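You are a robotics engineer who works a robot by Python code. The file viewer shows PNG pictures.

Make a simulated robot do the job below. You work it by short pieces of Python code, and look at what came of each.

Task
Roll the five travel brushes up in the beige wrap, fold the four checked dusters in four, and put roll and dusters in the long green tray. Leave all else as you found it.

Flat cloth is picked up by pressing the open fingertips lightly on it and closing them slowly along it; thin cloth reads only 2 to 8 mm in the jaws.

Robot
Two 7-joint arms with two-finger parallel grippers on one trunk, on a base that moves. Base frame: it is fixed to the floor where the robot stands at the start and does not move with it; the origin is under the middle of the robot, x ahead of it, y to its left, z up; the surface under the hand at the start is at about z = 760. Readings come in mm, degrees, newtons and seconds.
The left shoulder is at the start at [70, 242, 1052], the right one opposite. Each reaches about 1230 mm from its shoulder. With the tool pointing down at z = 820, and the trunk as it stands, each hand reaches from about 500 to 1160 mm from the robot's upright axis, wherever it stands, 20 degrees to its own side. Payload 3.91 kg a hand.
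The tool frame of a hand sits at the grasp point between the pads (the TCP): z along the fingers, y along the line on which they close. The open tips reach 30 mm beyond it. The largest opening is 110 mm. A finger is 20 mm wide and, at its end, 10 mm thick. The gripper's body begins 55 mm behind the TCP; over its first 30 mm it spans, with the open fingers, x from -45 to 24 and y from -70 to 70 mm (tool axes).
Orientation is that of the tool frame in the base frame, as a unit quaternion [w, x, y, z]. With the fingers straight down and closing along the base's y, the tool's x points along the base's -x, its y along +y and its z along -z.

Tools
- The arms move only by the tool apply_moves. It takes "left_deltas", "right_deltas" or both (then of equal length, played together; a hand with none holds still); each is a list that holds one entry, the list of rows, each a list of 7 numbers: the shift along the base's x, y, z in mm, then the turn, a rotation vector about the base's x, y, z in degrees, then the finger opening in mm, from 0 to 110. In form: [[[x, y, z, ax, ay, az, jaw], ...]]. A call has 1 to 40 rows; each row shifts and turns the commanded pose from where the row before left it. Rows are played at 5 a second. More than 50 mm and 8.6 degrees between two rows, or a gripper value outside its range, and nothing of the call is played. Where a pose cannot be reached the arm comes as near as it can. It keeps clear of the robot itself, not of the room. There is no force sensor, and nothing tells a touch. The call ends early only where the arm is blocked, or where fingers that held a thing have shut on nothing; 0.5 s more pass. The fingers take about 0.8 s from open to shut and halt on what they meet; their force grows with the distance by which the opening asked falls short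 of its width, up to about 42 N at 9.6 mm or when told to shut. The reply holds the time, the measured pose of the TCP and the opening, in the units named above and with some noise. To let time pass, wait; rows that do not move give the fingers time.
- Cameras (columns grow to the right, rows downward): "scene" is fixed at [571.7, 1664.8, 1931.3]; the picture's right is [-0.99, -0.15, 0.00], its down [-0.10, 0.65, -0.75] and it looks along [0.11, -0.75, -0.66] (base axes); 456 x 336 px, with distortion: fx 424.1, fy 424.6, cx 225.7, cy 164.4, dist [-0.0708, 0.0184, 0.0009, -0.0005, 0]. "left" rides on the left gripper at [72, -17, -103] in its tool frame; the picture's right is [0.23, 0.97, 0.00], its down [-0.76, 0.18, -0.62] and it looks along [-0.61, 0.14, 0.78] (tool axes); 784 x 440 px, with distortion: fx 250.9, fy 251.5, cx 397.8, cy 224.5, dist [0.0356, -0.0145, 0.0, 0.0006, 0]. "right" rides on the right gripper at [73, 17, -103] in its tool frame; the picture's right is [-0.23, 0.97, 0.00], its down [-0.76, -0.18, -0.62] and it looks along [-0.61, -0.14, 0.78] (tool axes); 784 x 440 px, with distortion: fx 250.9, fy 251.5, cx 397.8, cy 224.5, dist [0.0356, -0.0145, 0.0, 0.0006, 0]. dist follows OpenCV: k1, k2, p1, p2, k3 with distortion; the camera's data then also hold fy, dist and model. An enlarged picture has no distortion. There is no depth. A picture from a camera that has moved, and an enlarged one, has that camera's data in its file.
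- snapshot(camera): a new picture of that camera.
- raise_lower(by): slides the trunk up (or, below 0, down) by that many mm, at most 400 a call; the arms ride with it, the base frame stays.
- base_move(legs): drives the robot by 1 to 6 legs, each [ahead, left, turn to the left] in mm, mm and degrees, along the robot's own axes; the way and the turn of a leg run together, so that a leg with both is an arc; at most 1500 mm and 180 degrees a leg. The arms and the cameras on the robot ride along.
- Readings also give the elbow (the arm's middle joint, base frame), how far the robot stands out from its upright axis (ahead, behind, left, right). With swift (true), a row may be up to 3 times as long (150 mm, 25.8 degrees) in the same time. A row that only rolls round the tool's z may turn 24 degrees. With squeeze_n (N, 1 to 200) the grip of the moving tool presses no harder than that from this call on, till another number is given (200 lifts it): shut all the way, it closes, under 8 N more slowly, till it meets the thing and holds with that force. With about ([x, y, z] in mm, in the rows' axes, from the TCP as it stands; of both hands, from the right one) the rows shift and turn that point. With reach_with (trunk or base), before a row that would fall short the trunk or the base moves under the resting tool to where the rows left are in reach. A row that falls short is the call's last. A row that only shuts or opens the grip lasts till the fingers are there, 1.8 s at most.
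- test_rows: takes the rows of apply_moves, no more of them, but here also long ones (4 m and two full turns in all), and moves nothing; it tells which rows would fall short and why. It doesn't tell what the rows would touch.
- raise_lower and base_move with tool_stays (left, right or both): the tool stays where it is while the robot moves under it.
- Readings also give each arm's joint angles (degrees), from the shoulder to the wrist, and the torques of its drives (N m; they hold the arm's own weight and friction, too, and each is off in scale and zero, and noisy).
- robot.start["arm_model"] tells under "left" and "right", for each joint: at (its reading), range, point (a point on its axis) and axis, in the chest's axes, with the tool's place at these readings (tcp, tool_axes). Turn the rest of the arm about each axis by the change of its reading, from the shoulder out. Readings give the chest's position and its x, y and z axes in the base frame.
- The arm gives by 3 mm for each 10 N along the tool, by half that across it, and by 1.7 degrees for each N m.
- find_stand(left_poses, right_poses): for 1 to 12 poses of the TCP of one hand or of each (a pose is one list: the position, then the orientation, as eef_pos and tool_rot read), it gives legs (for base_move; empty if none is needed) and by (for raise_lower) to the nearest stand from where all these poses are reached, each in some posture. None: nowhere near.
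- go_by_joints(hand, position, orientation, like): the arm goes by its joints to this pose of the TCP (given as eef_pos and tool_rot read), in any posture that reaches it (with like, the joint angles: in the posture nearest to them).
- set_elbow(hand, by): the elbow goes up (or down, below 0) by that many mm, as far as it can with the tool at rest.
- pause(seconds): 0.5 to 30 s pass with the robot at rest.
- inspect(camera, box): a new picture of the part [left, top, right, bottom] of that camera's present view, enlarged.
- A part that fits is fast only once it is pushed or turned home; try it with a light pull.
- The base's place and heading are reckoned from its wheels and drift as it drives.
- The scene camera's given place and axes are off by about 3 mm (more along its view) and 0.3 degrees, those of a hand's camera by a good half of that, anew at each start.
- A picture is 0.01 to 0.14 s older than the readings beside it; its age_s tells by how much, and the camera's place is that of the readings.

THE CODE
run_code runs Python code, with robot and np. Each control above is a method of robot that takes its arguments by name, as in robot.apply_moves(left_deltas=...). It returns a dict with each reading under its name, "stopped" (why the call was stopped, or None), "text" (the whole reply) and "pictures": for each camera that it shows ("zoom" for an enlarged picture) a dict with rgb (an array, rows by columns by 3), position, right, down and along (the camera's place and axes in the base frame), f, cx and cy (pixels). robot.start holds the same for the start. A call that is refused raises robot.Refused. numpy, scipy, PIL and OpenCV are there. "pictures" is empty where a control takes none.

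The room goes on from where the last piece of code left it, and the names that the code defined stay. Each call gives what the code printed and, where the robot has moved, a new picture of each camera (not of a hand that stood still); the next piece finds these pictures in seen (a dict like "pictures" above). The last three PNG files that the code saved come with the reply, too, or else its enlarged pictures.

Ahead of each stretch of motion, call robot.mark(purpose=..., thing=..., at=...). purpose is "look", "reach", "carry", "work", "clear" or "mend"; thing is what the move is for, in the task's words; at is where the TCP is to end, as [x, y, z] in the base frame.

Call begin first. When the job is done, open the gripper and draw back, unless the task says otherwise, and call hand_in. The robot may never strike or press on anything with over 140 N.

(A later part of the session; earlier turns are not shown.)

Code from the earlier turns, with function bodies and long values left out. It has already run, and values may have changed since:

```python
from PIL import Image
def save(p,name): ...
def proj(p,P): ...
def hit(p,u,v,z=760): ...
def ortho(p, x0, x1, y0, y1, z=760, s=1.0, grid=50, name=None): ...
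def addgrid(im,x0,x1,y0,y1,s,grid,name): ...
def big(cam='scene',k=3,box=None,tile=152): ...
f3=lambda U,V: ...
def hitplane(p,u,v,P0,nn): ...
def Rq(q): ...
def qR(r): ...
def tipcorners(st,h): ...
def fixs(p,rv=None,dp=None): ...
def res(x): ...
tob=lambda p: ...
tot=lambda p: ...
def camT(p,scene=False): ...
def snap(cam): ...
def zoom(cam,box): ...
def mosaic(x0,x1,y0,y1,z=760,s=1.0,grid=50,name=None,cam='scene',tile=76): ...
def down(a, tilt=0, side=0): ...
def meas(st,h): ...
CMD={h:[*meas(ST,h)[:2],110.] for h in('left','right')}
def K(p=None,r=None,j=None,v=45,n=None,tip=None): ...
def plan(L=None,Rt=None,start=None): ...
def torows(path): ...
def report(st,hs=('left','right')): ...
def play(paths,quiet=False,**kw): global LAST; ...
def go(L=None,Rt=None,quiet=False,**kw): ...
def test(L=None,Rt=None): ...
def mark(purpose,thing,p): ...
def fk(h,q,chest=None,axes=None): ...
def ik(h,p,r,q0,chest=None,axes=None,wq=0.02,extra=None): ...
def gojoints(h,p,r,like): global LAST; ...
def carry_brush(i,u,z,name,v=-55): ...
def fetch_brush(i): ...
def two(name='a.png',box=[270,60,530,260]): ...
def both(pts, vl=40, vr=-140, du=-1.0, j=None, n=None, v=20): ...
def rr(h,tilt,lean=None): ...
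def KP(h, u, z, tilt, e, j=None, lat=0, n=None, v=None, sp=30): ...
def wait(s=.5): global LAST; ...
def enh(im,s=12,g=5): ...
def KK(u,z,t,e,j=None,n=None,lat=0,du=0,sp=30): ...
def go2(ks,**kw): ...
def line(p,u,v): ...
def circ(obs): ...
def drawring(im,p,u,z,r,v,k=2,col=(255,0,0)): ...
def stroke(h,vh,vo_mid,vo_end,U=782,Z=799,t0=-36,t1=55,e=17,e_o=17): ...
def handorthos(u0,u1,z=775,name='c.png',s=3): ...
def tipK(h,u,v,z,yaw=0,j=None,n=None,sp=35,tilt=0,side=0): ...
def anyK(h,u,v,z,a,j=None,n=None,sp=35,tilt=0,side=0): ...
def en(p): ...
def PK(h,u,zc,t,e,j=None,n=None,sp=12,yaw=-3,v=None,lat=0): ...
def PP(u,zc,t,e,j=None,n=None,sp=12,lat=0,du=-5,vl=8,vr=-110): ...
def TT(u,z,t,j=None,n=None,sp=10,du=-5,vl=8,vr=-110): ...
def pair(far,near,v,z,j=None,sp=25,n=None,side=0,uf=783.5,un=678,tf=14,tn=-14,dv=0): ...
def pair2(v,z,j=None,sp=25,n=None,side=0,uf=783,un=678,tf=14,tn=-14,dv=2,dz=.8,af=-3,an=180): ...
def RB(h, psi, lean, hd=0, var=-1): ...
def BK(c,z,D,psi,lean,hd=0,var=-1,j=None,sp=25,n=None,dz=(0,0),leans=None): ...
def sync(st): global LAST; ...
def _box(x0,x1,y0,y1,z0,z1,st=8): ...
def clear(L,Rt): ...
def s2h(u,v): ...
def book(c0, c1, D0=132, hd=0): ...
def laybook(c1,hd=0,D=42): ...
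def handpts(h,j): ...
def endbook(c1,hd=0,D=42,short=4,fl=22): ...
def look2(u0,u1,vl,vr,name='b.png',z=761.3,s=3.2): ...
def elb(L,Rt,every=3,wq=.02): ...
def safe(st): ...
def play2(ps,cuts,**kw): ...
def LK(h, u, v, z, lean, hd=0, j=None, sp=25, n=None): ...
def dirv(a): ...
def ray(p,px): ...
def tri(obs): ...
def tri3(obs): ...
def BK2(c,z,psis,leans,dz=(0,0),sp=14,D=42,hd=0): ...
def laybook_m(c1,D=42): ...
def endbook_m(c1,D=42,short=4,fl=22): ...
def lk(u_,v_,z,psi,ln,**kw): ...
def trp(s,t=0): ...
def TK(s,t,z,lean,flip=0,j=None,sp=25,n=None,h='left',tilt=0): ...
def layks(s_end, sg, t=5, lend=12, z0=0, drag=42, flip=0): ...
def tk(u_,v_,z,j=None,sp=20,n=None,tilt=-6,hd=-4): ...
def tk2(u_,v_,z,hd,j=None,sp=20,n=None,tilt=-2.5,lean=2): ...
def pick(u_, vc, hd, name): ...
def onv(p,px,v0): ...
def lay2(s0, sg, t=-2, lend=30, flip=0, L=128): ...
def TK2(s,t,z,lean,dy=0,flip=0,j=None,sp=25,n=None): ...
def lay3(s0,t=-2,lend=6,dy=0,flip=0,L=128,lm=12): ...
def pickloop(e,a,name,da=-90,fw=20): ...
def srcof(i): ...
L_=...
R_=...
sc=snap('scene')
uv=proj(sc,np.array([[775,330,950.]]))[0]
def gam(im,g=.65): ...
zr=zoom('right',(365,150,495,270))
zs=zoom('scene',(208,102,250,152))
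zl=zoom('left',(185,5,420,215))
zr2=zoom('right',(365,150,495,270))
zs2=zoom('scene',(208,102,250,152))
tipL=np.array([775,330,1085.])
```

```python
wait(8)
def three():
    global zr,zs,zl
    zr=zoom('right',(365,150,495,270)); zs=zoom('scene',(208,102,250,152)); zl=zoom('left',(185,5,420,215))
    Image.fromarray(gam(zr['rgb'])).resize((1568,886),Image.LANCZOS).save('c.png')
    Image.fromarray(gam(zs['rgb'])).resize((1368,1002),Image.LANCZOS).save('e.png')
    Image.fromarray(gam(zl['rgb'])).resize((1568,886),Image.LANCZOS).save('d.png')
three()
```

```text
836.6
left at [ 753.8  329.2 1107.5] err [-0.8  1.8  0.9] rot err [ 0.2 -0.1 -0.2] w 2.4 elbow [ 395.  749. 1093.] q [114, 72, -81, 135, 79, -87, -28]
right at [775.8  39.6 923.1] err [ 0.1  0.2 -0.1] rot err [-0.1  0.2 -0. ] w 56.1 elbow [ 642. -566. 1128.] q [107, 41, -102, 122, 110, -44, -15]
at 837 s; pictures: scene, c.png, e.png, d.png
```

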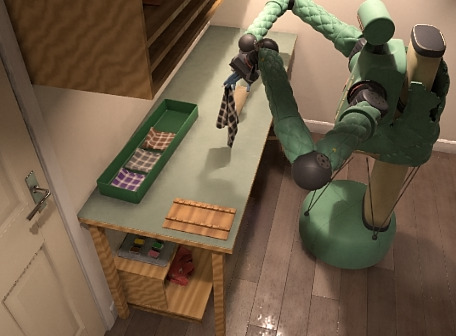

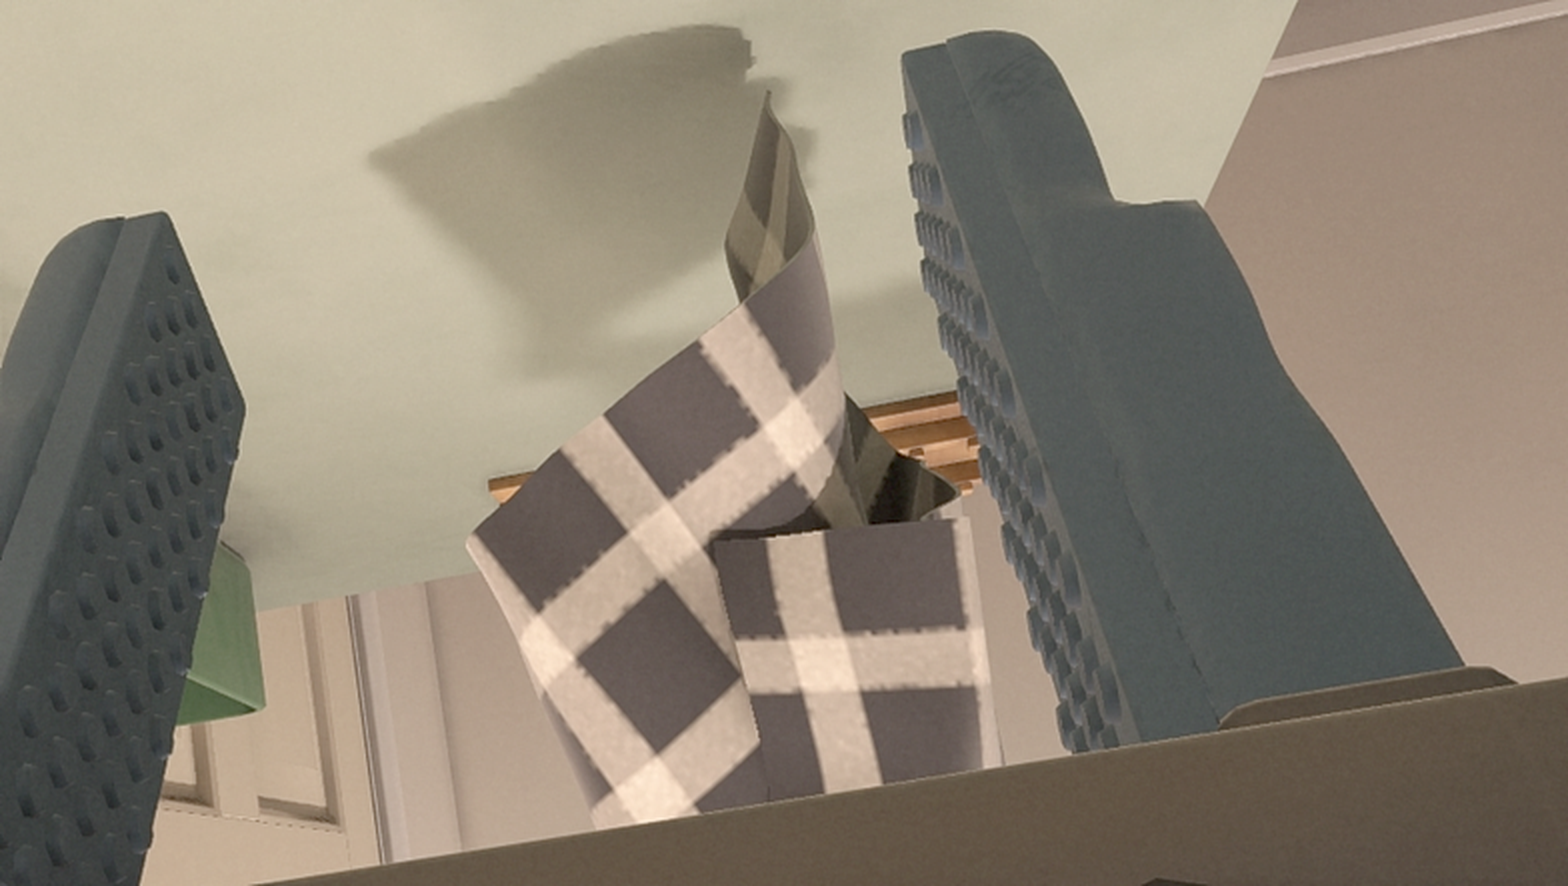

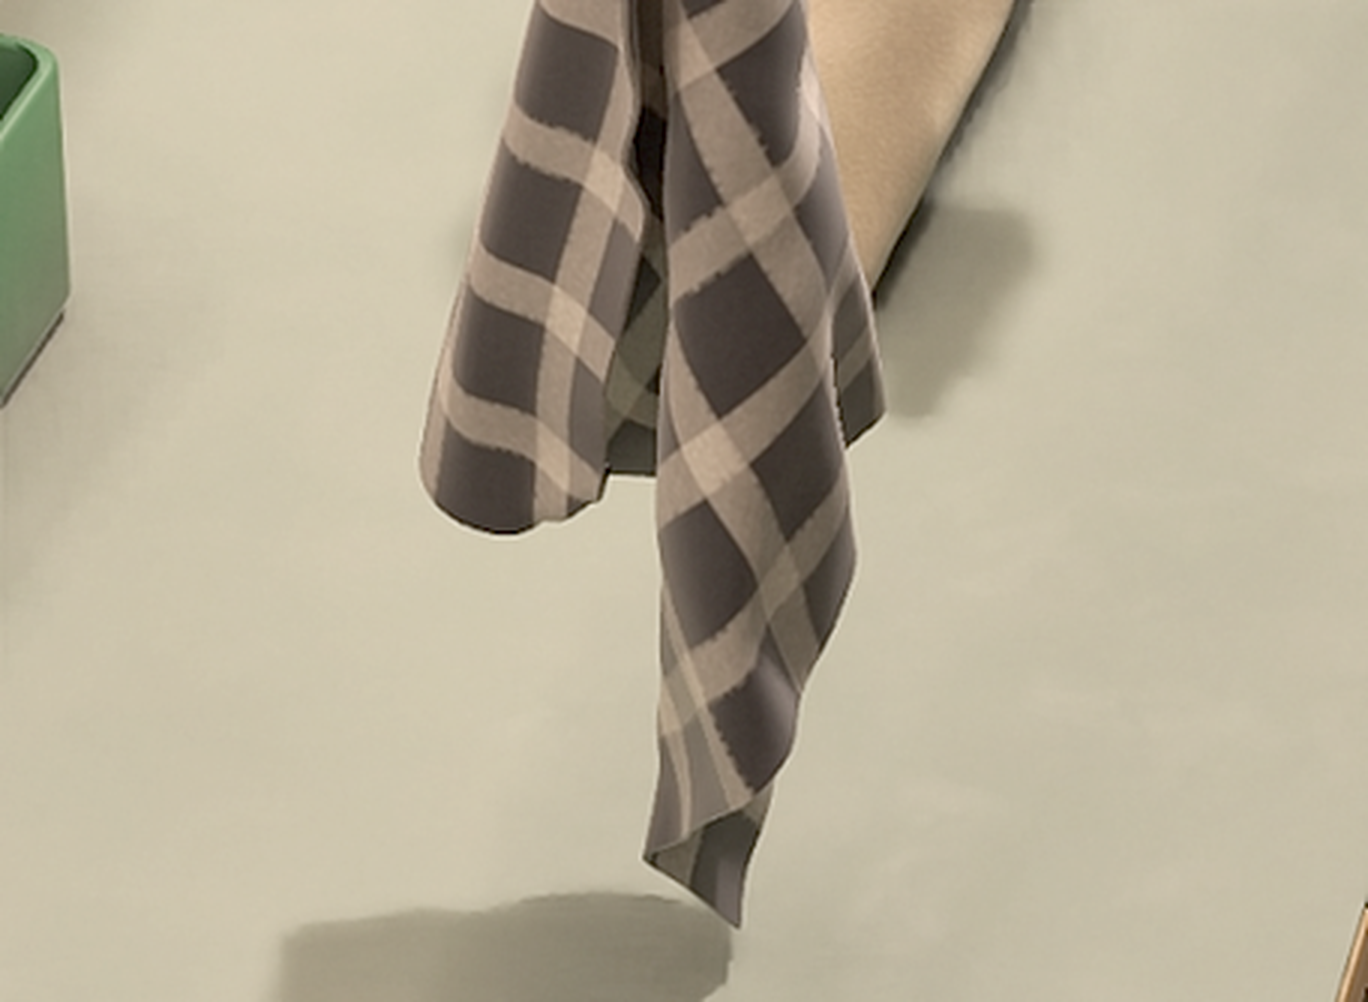

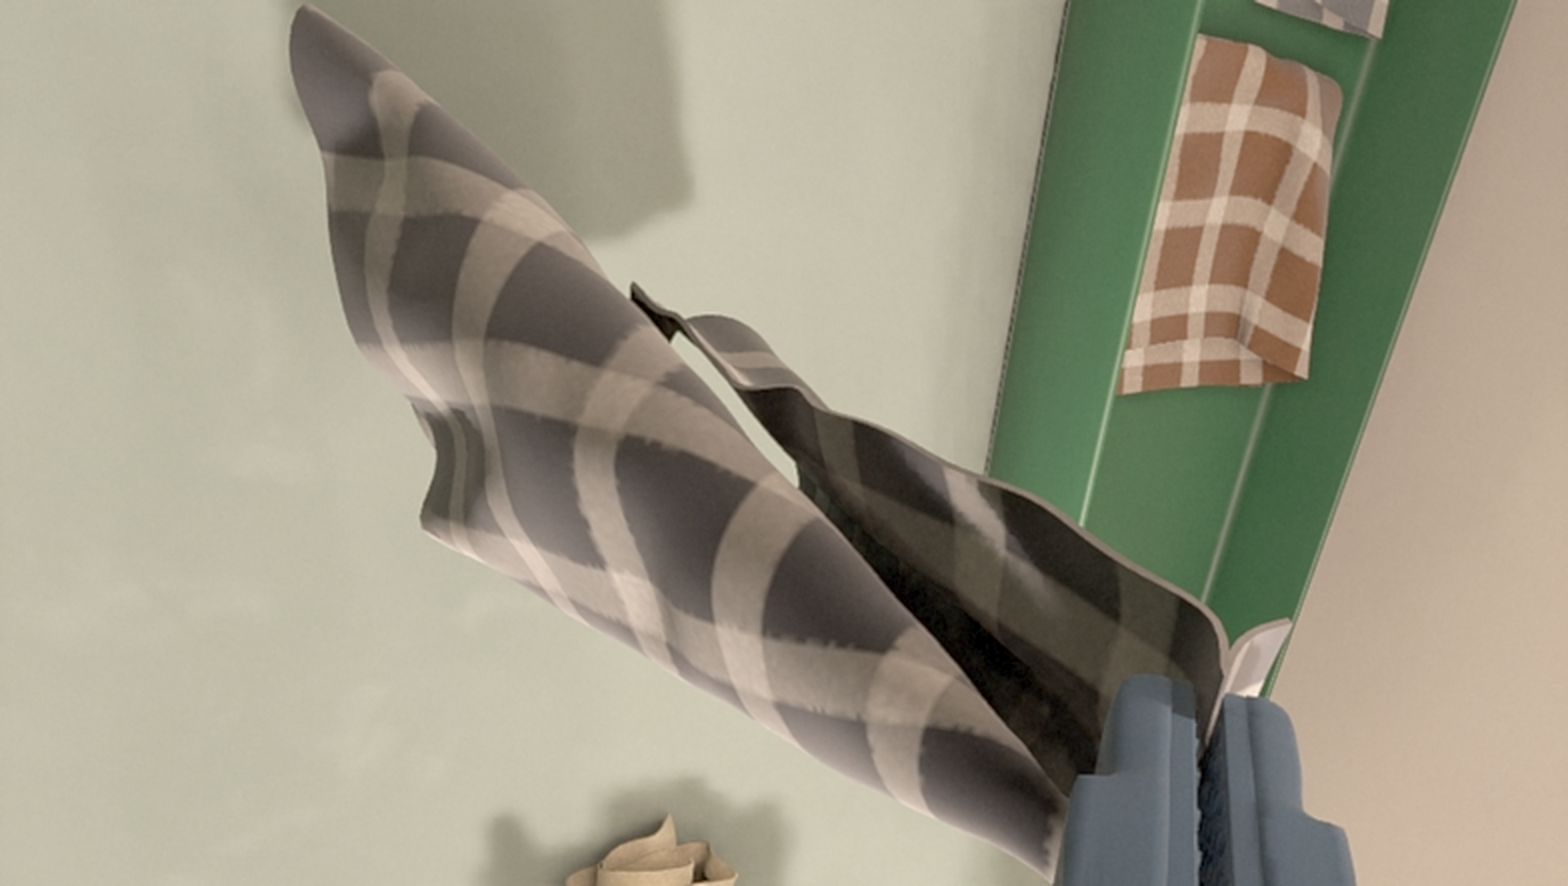

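```python
L_=[anyK('left',778,262,1084,90,tilt=-43,sp=16),anyK('left',780,240,1066,90,tilt=-42,sp=10),anyK('left',780,278,1005,90,tilt=-38,sp=18),anyK('left',780,355,935,90,tilt=-30,side=5,sp=22),anyK('left',780,445,870,90,tilt=-22,side=10,sp=22)]
R_=[K(),K(),anyK('right',775,90,890,-90,j=50,sp=20,side=-32),anyK('right',772,160,865,-90,j=42,sp=25,side=-18),anyK('right',770,235,835,-90,j=36,sp=25,side=-6)]
test(L_,R_); clear(L_,R_); elb(L_,R_,every=6)
mark('mend','black duster',(770,450,898))
st=go(L_,R_); safe(st)
ortho(snap('right'),660,900,170,470,z=768,s=3.5,grid=10,name='c.png')
ortho(snap('left'),660,900,170,470,z=768,s=3.5,grid=10,name='d.png')
zs=zoom('scene',(195,105,265,165)); Image.fromarray(gam(zs['rgb'])).resize((1140,835),Image.LANCZOS).save('e.png')
```

```text
21 every row is in reach
gap [268, 256, 240, 224, 210, 200, 189, 181, 175, 169, 163, 158, 154, 149, 145, 141, 139, 138, 138, 138, 139, 139]
low [894, 894, 894, 894, 894, 894, 894, 894, 893, 891, 888, 885, 882, 877, 872, 867, 861, 856, 849, 843, 838, 834]
left 0 [ 755.  327. 1107.] elbow [ 396.  745. 1092.] wrist [ 625.  327. 1246.] [113, 72, -82, 134, 78, -86, -29] 0.0
left 6 [ 759.  242. 1098.] elbow [ 475.  704. 1124.] wrist [ 631.  242. 1238.] [113, 62, -83, 135, 77, -89, -18] 0.0
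left 12 [ 762.  288. 1015.] elbow [ 433.  733. 1079.] wrist [ 649.  290. 1168.] [107, 69, -86, 136, 75, -84, -22] 0.0
left 18 [767. 397. 930.] elbow [ 332.  770. 1032.] wrist [ 682.  418. 1099.] [101, 81, -90, 131, 82, -75, -38] 0.0
left 21 [769. 447. 897.] elbow [ 299.  776. 1021.] wrist [ 698.  478. 1071.] [99, 85, -92, 126, 88, -72, -46] 0.0
right 0 [776.  39. 923.] elbow [ 647. -563. 1124.] wrist [ 776.  -83. 1069.] [107, 40, -102, 121, 110, -44, -16] 0.0
right 6 [776.  39. 923.] elbow [ 647. -563. 1124.] wrist [ 776.  -83. 1069.] [107, 40, -102, 121, 110, -44, -16] 0.0
right 12 [775.  84. 913.] elbow [ 679. -492. 1166.] wrist [ 776.   -9. 1078.] [111, 32, -105, 118, 109, -50, -9] 0.0
right 18 [772. 187. 881.] elbow [ 720. -333. 1207.] wrist [ 772.  145. 1066.] [113, 14, -108, 108, 109, -59, -2] 0.0
right 21 [771. 231. 865.] elbow [ 726. -262. 1211.] wrist [ 771.  211. 1054.] [114, 6, -109, 102, 111, -64, -1] 0.0
t 841.9 rows 21
left at [767.1 449.2 897.2] err [-1.6  2.   0.1] rot err [ 0.1 -0.1  0. ] w 2.0 elbow [ 295.  779. 1017.] q [98, 85, -89, 128, 87, -74, -45]
right at [770.5 231.1 865. ] err [-0.2  0.6 -0. ] rot err [-0.1  0.2 -0. ] w 35.4 elbow [ 723. -267. 1218.] q [114, 7, -109, 104, 111, -64, 0]
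at 842 s; pictures: scene, right, left, c.png, d.png, e.png
```

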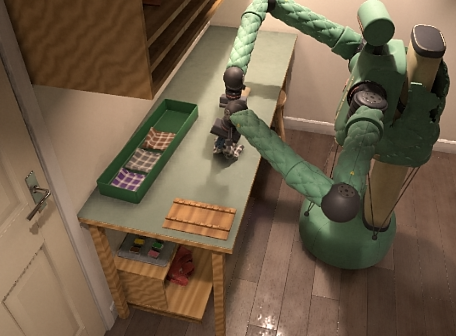

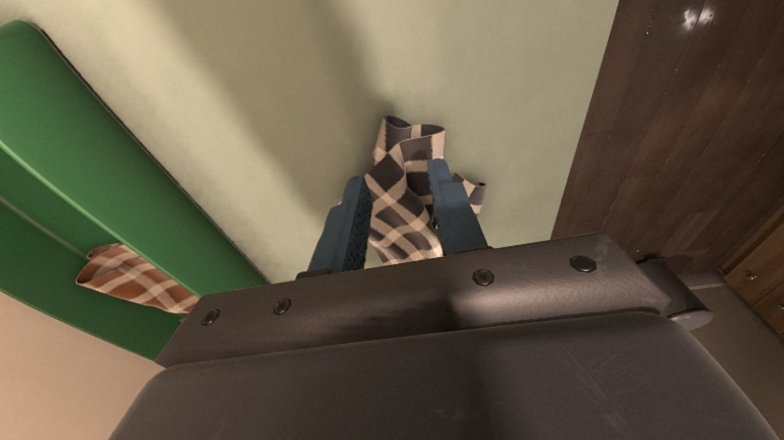

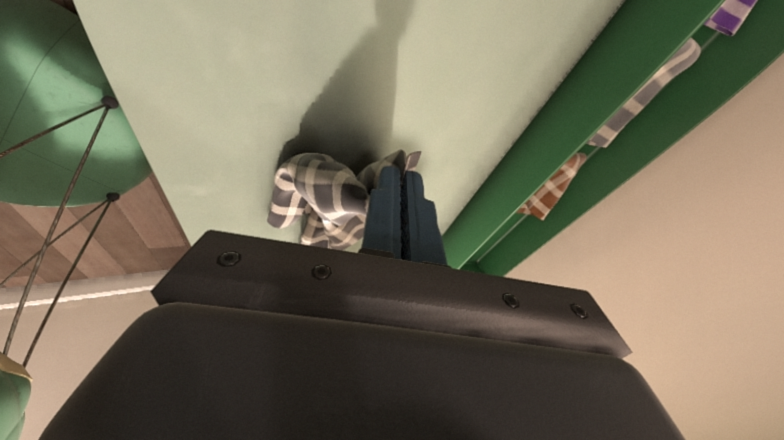

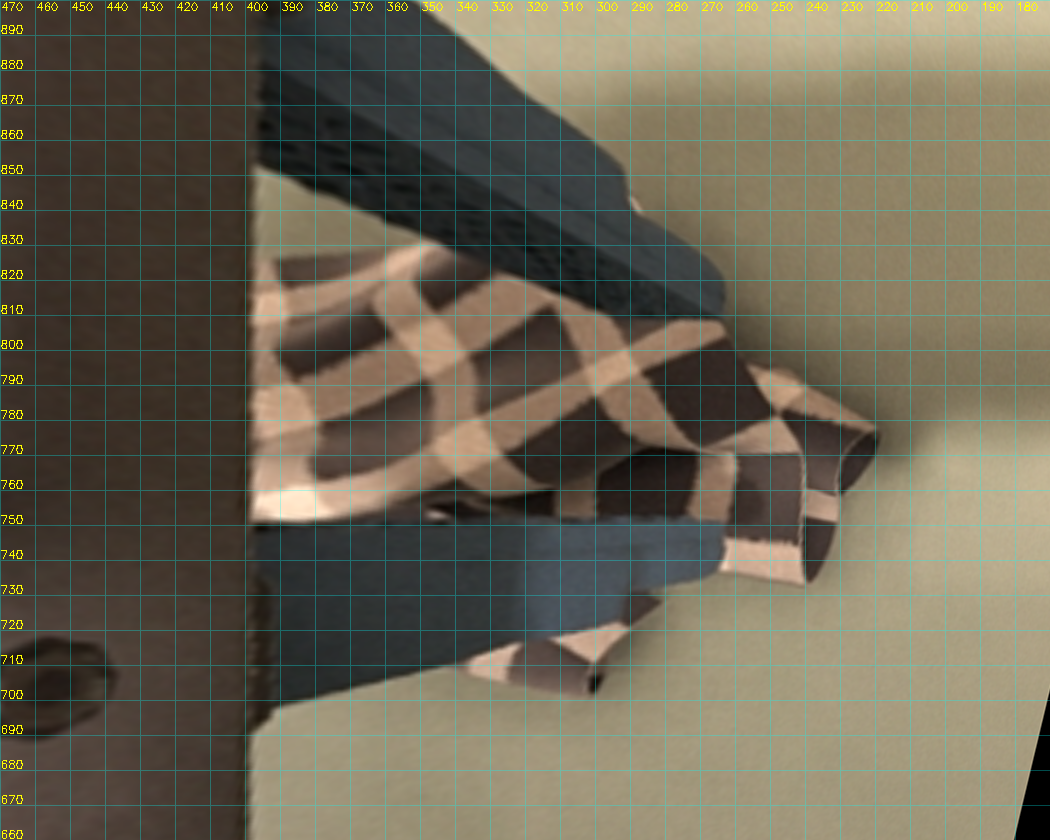

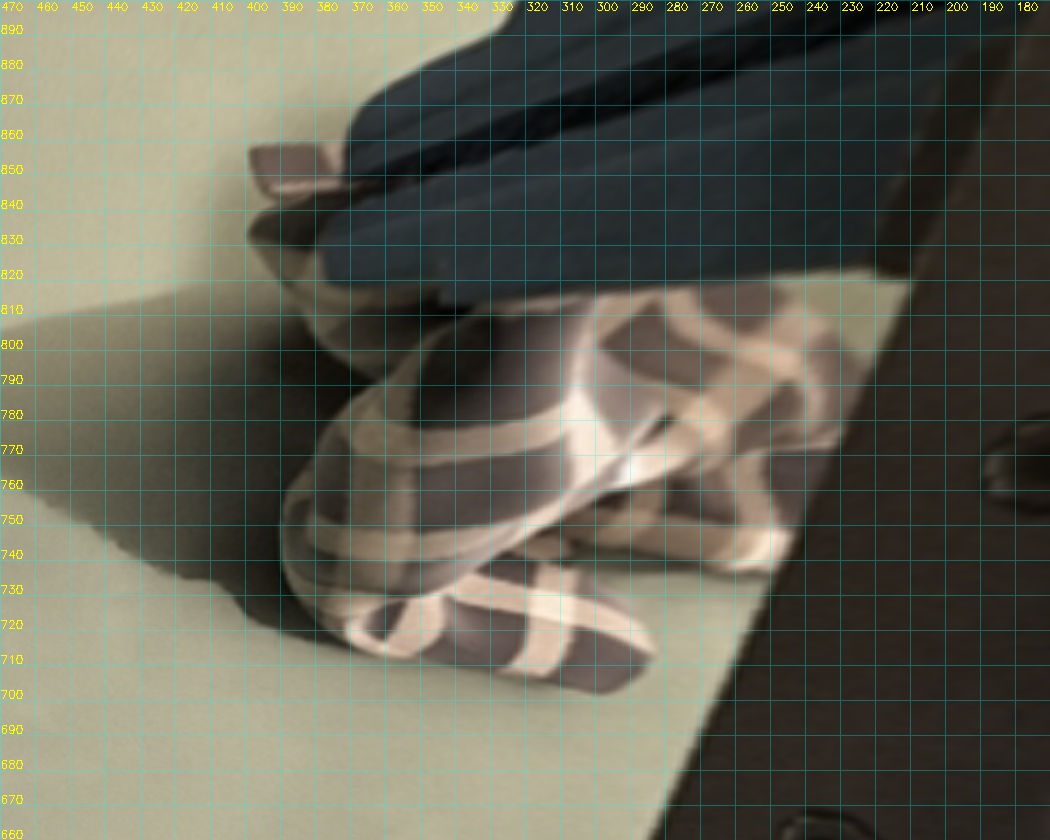

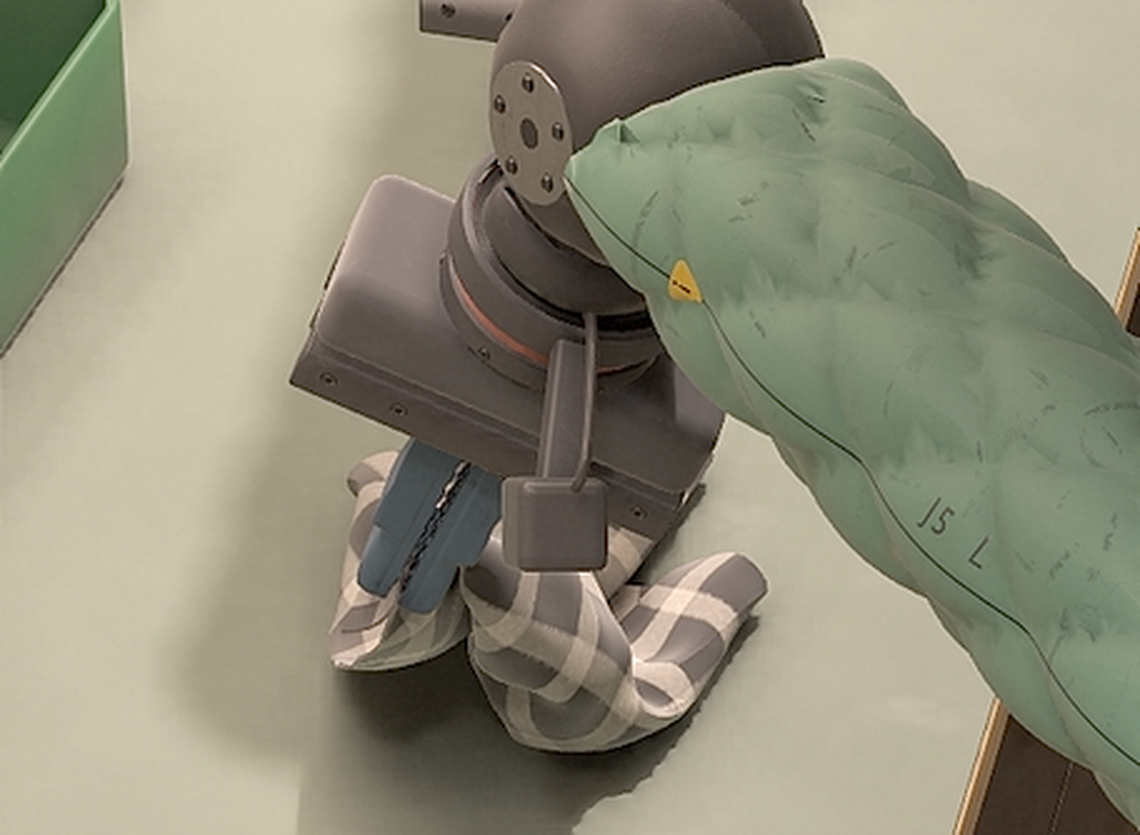

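```python
zr=zoom('right',(350,100,510,275)); Image.fromarray(gam(zr['rgb'])).resize((1568,886),Image.LANCZOS).save('c.png')
zl=zoom('left',(250,130,430,265)); Image.fromarray(gam(zl['rgb'])).resize((1568,886),Image.LANCZOS).save('d.png')
zs=zoom('scene',(212,135,250,163)); Image.fromarray(gam(zs['rgb'])).resize((1368,1002),Image.LANCZOS).save('e.png')
print(zr['position'],zl['position'])
```

```text
[754.56163814 147.56542363 961.        ] [712.92467733 535.97079627 972.7       ]
at 842 s; pictures: c.png, d.png, e.png
```

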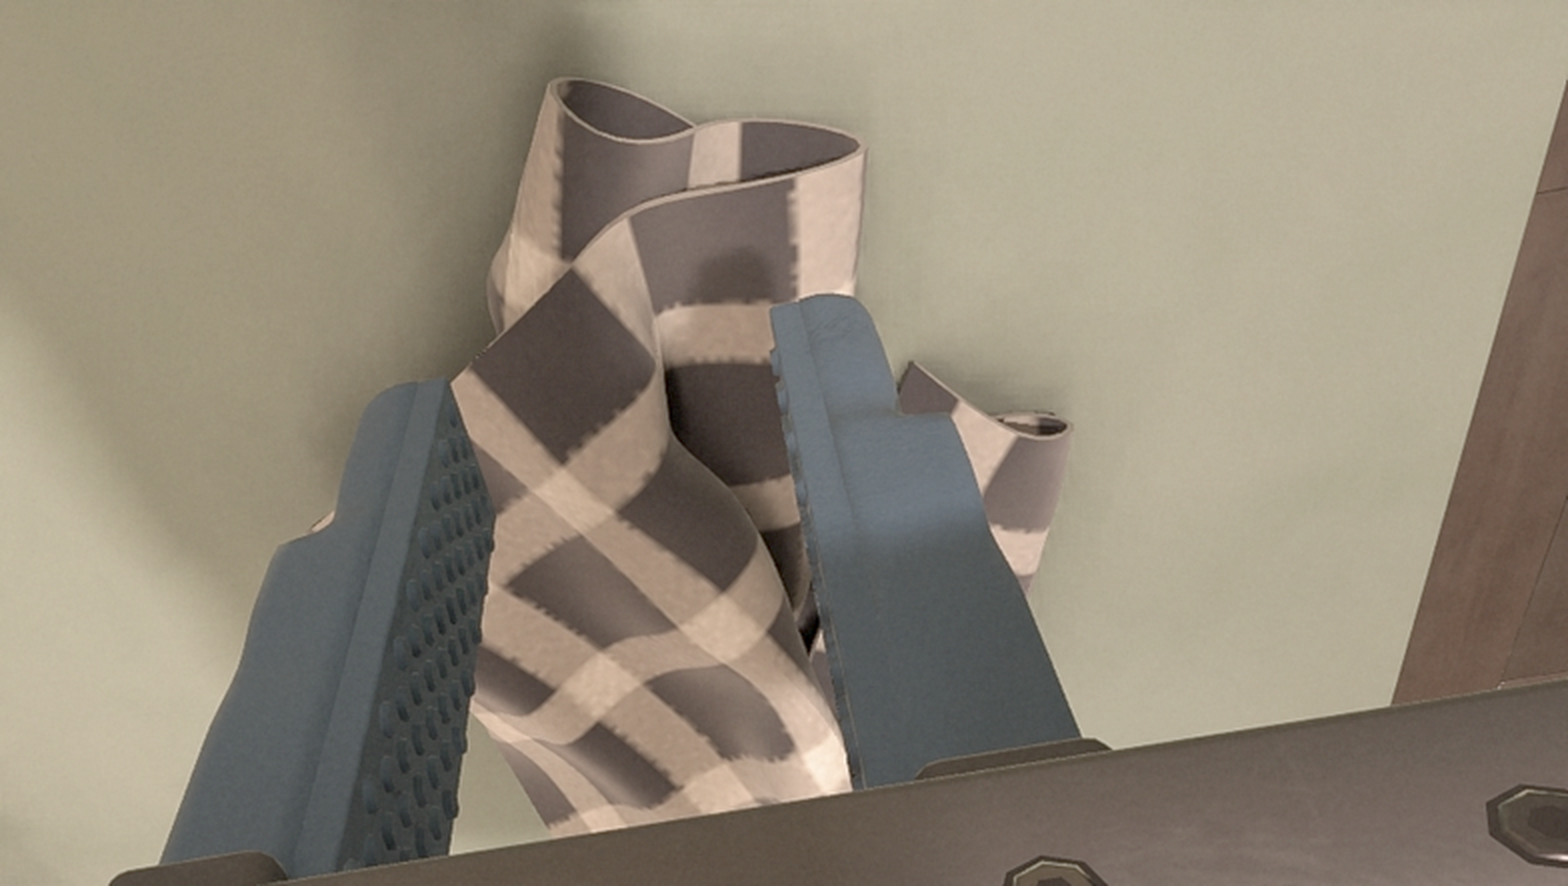

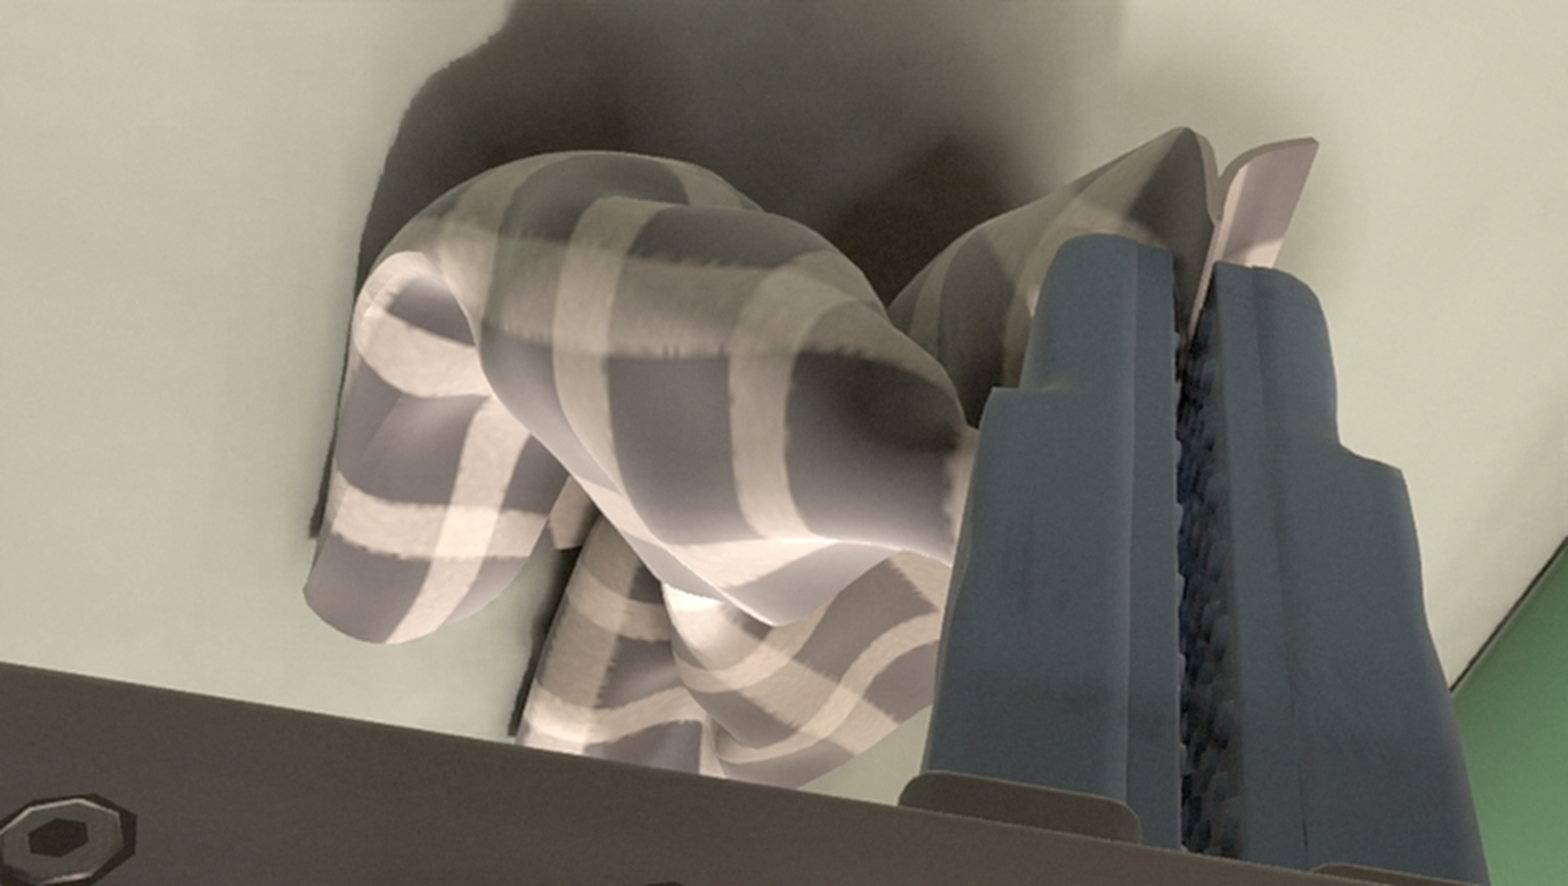

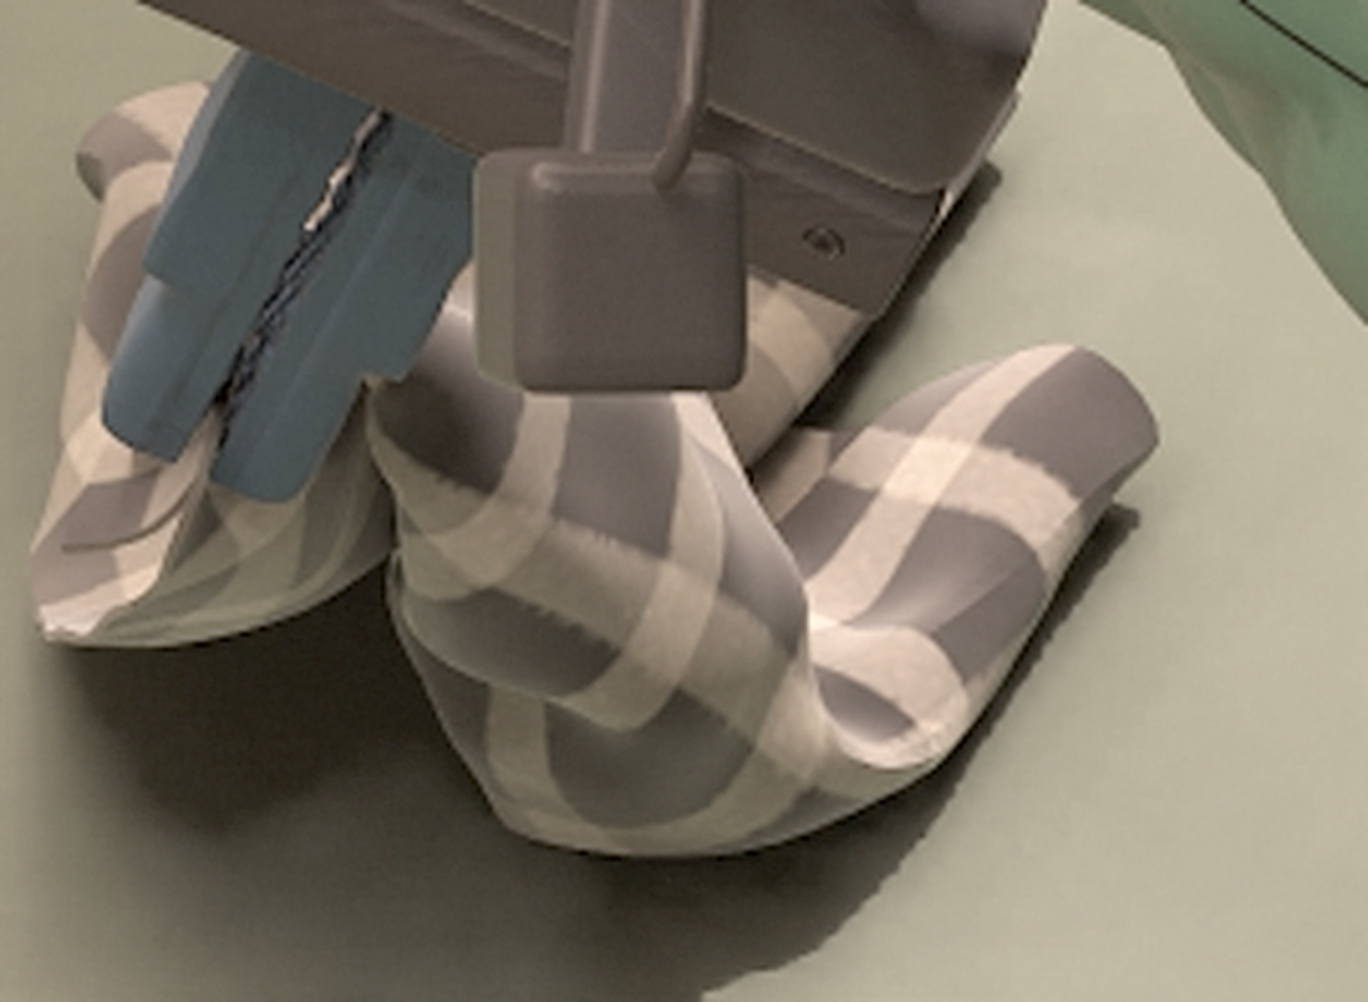

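```python
f2=lambda p:(p[0]/2,p[1]/2); f3_=lambda p:(p[0]/3,p[1]/3)
for nm,a,b,c in [('foldend',(1072,425),(305,595),(1158,430)),('stripe1',(975,408),(395,640),(1050,345)),('cross',None,(470,530),(915,470)),('st2fold',(1025,552),(330,515),(1075,540)),('rear',None,(555,545),(810,428)),('mainfold',(863,150),(517,745),None)]:
    ob=[(p,f(x)) for p,f,x in ((zr,f2,a),(zl,f2,b),(zs,f3_,c)) if x is not None]
    P=tri3(ob); print(nm,P.round(1),(proj(zr,P)*2).round(),(proj(zl,P)*2).round(),(proj(zs,P)*3).round())
print([hit(zr,456,181,z_).round(1) for z_ in (762,768,775)])
```

```text
foldend [700.8 299.6 769.8] [1072.  424.] [296. 596.] [1148.  430.]
stripe1 [716.3 289.7 772.3] [987. 405.] [402. 638.] [1043.  345.]
cross [728.2 307.  763.7] [917. 465.] [470. 531.] [915. 472.]
st2fold [707.2 325.  773.3] [1041.  546.] [329. 505.] [1051.  528.]
rear [741.9 304.7 765.9] [846. 477.] [555. 545.] [810. 429.]
mainfold [734.3 242.3 763.9] [850. 154.] [506. 747.] [986. 147.]
[array([727.2, 284.7, 762. ]), array([728. , 280.6, 768. ]), array([728.9, 275.8, 775. ])]
at 842 s; pictures: none, as the robot has not moved
```

```python
pc=np.array([714.5,302.]); dj=dirv(-18); p1=pc-12*dj
R_=[anyK('right',728,285,808,-102,j=32,sp=25,side=-4),anyK('right',pc[0],pc[1],786,-108,j=31,sp=14)]
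test([K()],R_+[anyK('right',pc[0],pc[1],761.3,-108)]); clear([K()],R_+[anyK('right',pc[0],pc[1],761.3,-108)])
mark('mend','black duster',(pc[0],pc[1],791))
st=go(None,R_); safe(st)
ortho(snap('right'),680,780,255,355,z=768,s=7,grid=10,name='c.png')
Image.fromarray(gam(zoom('right',(330,70,500,230))['rgb'])).resize((1176,664),Image.LANCZOS).save('d.png')
```

```text
6 every row is in reach
gap [139, 117, 92, 73, 59, 45, 42]
low [834, 827, 816, 807, 799, 790, 762]
t 843.5 rows 6
right at [715.4 301.7 815.4] err [ 0.2  1.  -0.8] rot err [-0.1  0.2 -0.4] w 32.3 elbow [ 716. -158. 1221.] q [115, -5, -112, 100, 113, -63, 24]
at 844 s; pictures: scene, right, c.png, d.png
```

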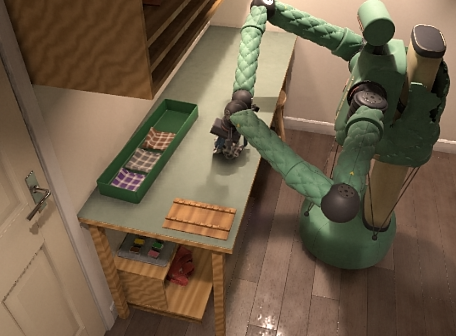

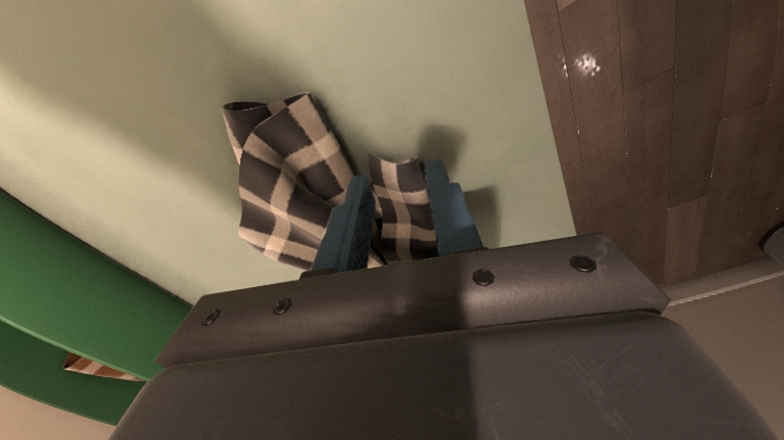

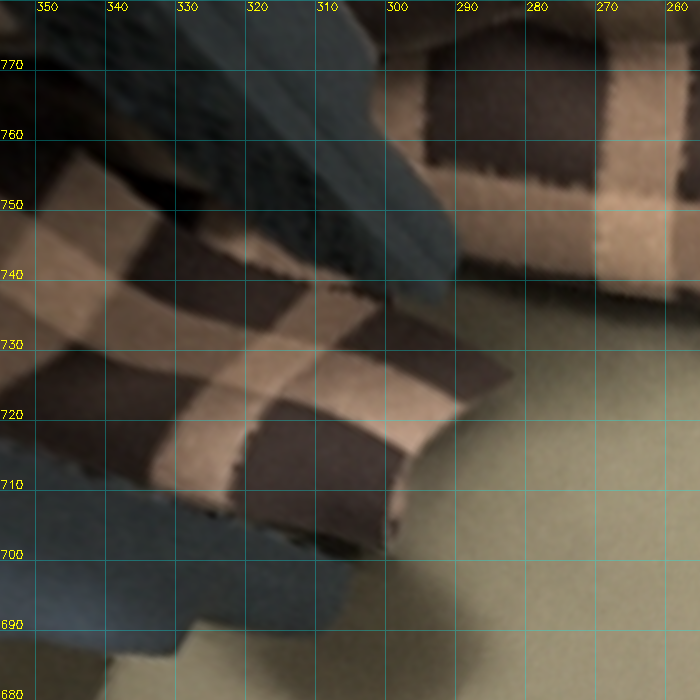

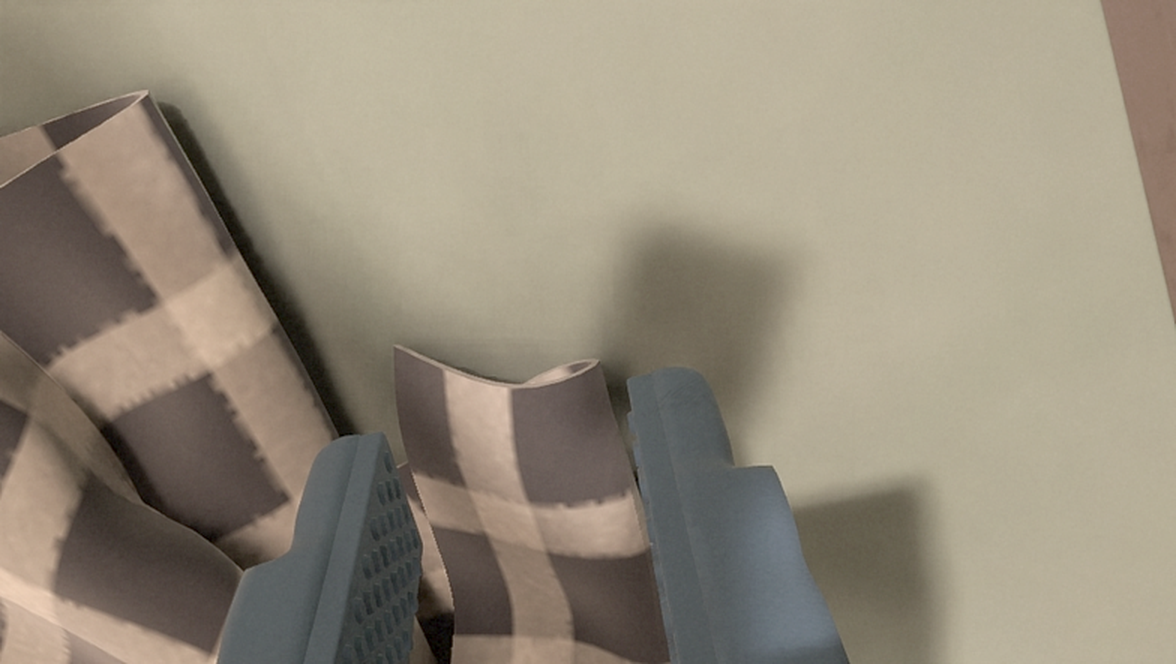

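```python
pc=np.array([715.,304.]); p1=pc-11*dj
mark('mend','black duster',(p1[0],p1[1],791))
st=go(None,[anyK('right',pc[0],pc[1],761.0,-108,j=29,sp=11)])
CMD['right'][2]=28
st=go(None,[anyK('right',p1[0],p1[1],761.2,-108,j=1,n=7)])
Image.fromarray(gam(zoom('right',(330,70,500,230))['rgb'])).resize((1176,664),Image.LANCZOS).save('d.png')
Image.fromarray(gam(zoom('left',(230,130,410,265))['rgb'])).resize((1176,664),Image.LANCZOS).save('c.png')
```

```text
t 844.5 rows 3
right at [715.5 303.1 792.6] err [-0.2  0.4  1.4] rot err [-0.1  0.2 -0.4] w 29.2 elbow [ 718. -150. 1212.] q [114, -6, -114, 100, 112, -62, 24]
t 846.3 rows 7
right at [705.7 306.6 792.5] err [0.4 0.5 1.1] rot err [-0.1  0.1 -0.1] w 2.0 elbow [ 717. -146. 1212.] q [114, -6, -114, 101, 111, -62, 25]
at 846 s; pictures: scene, right, d.png, c.png
```

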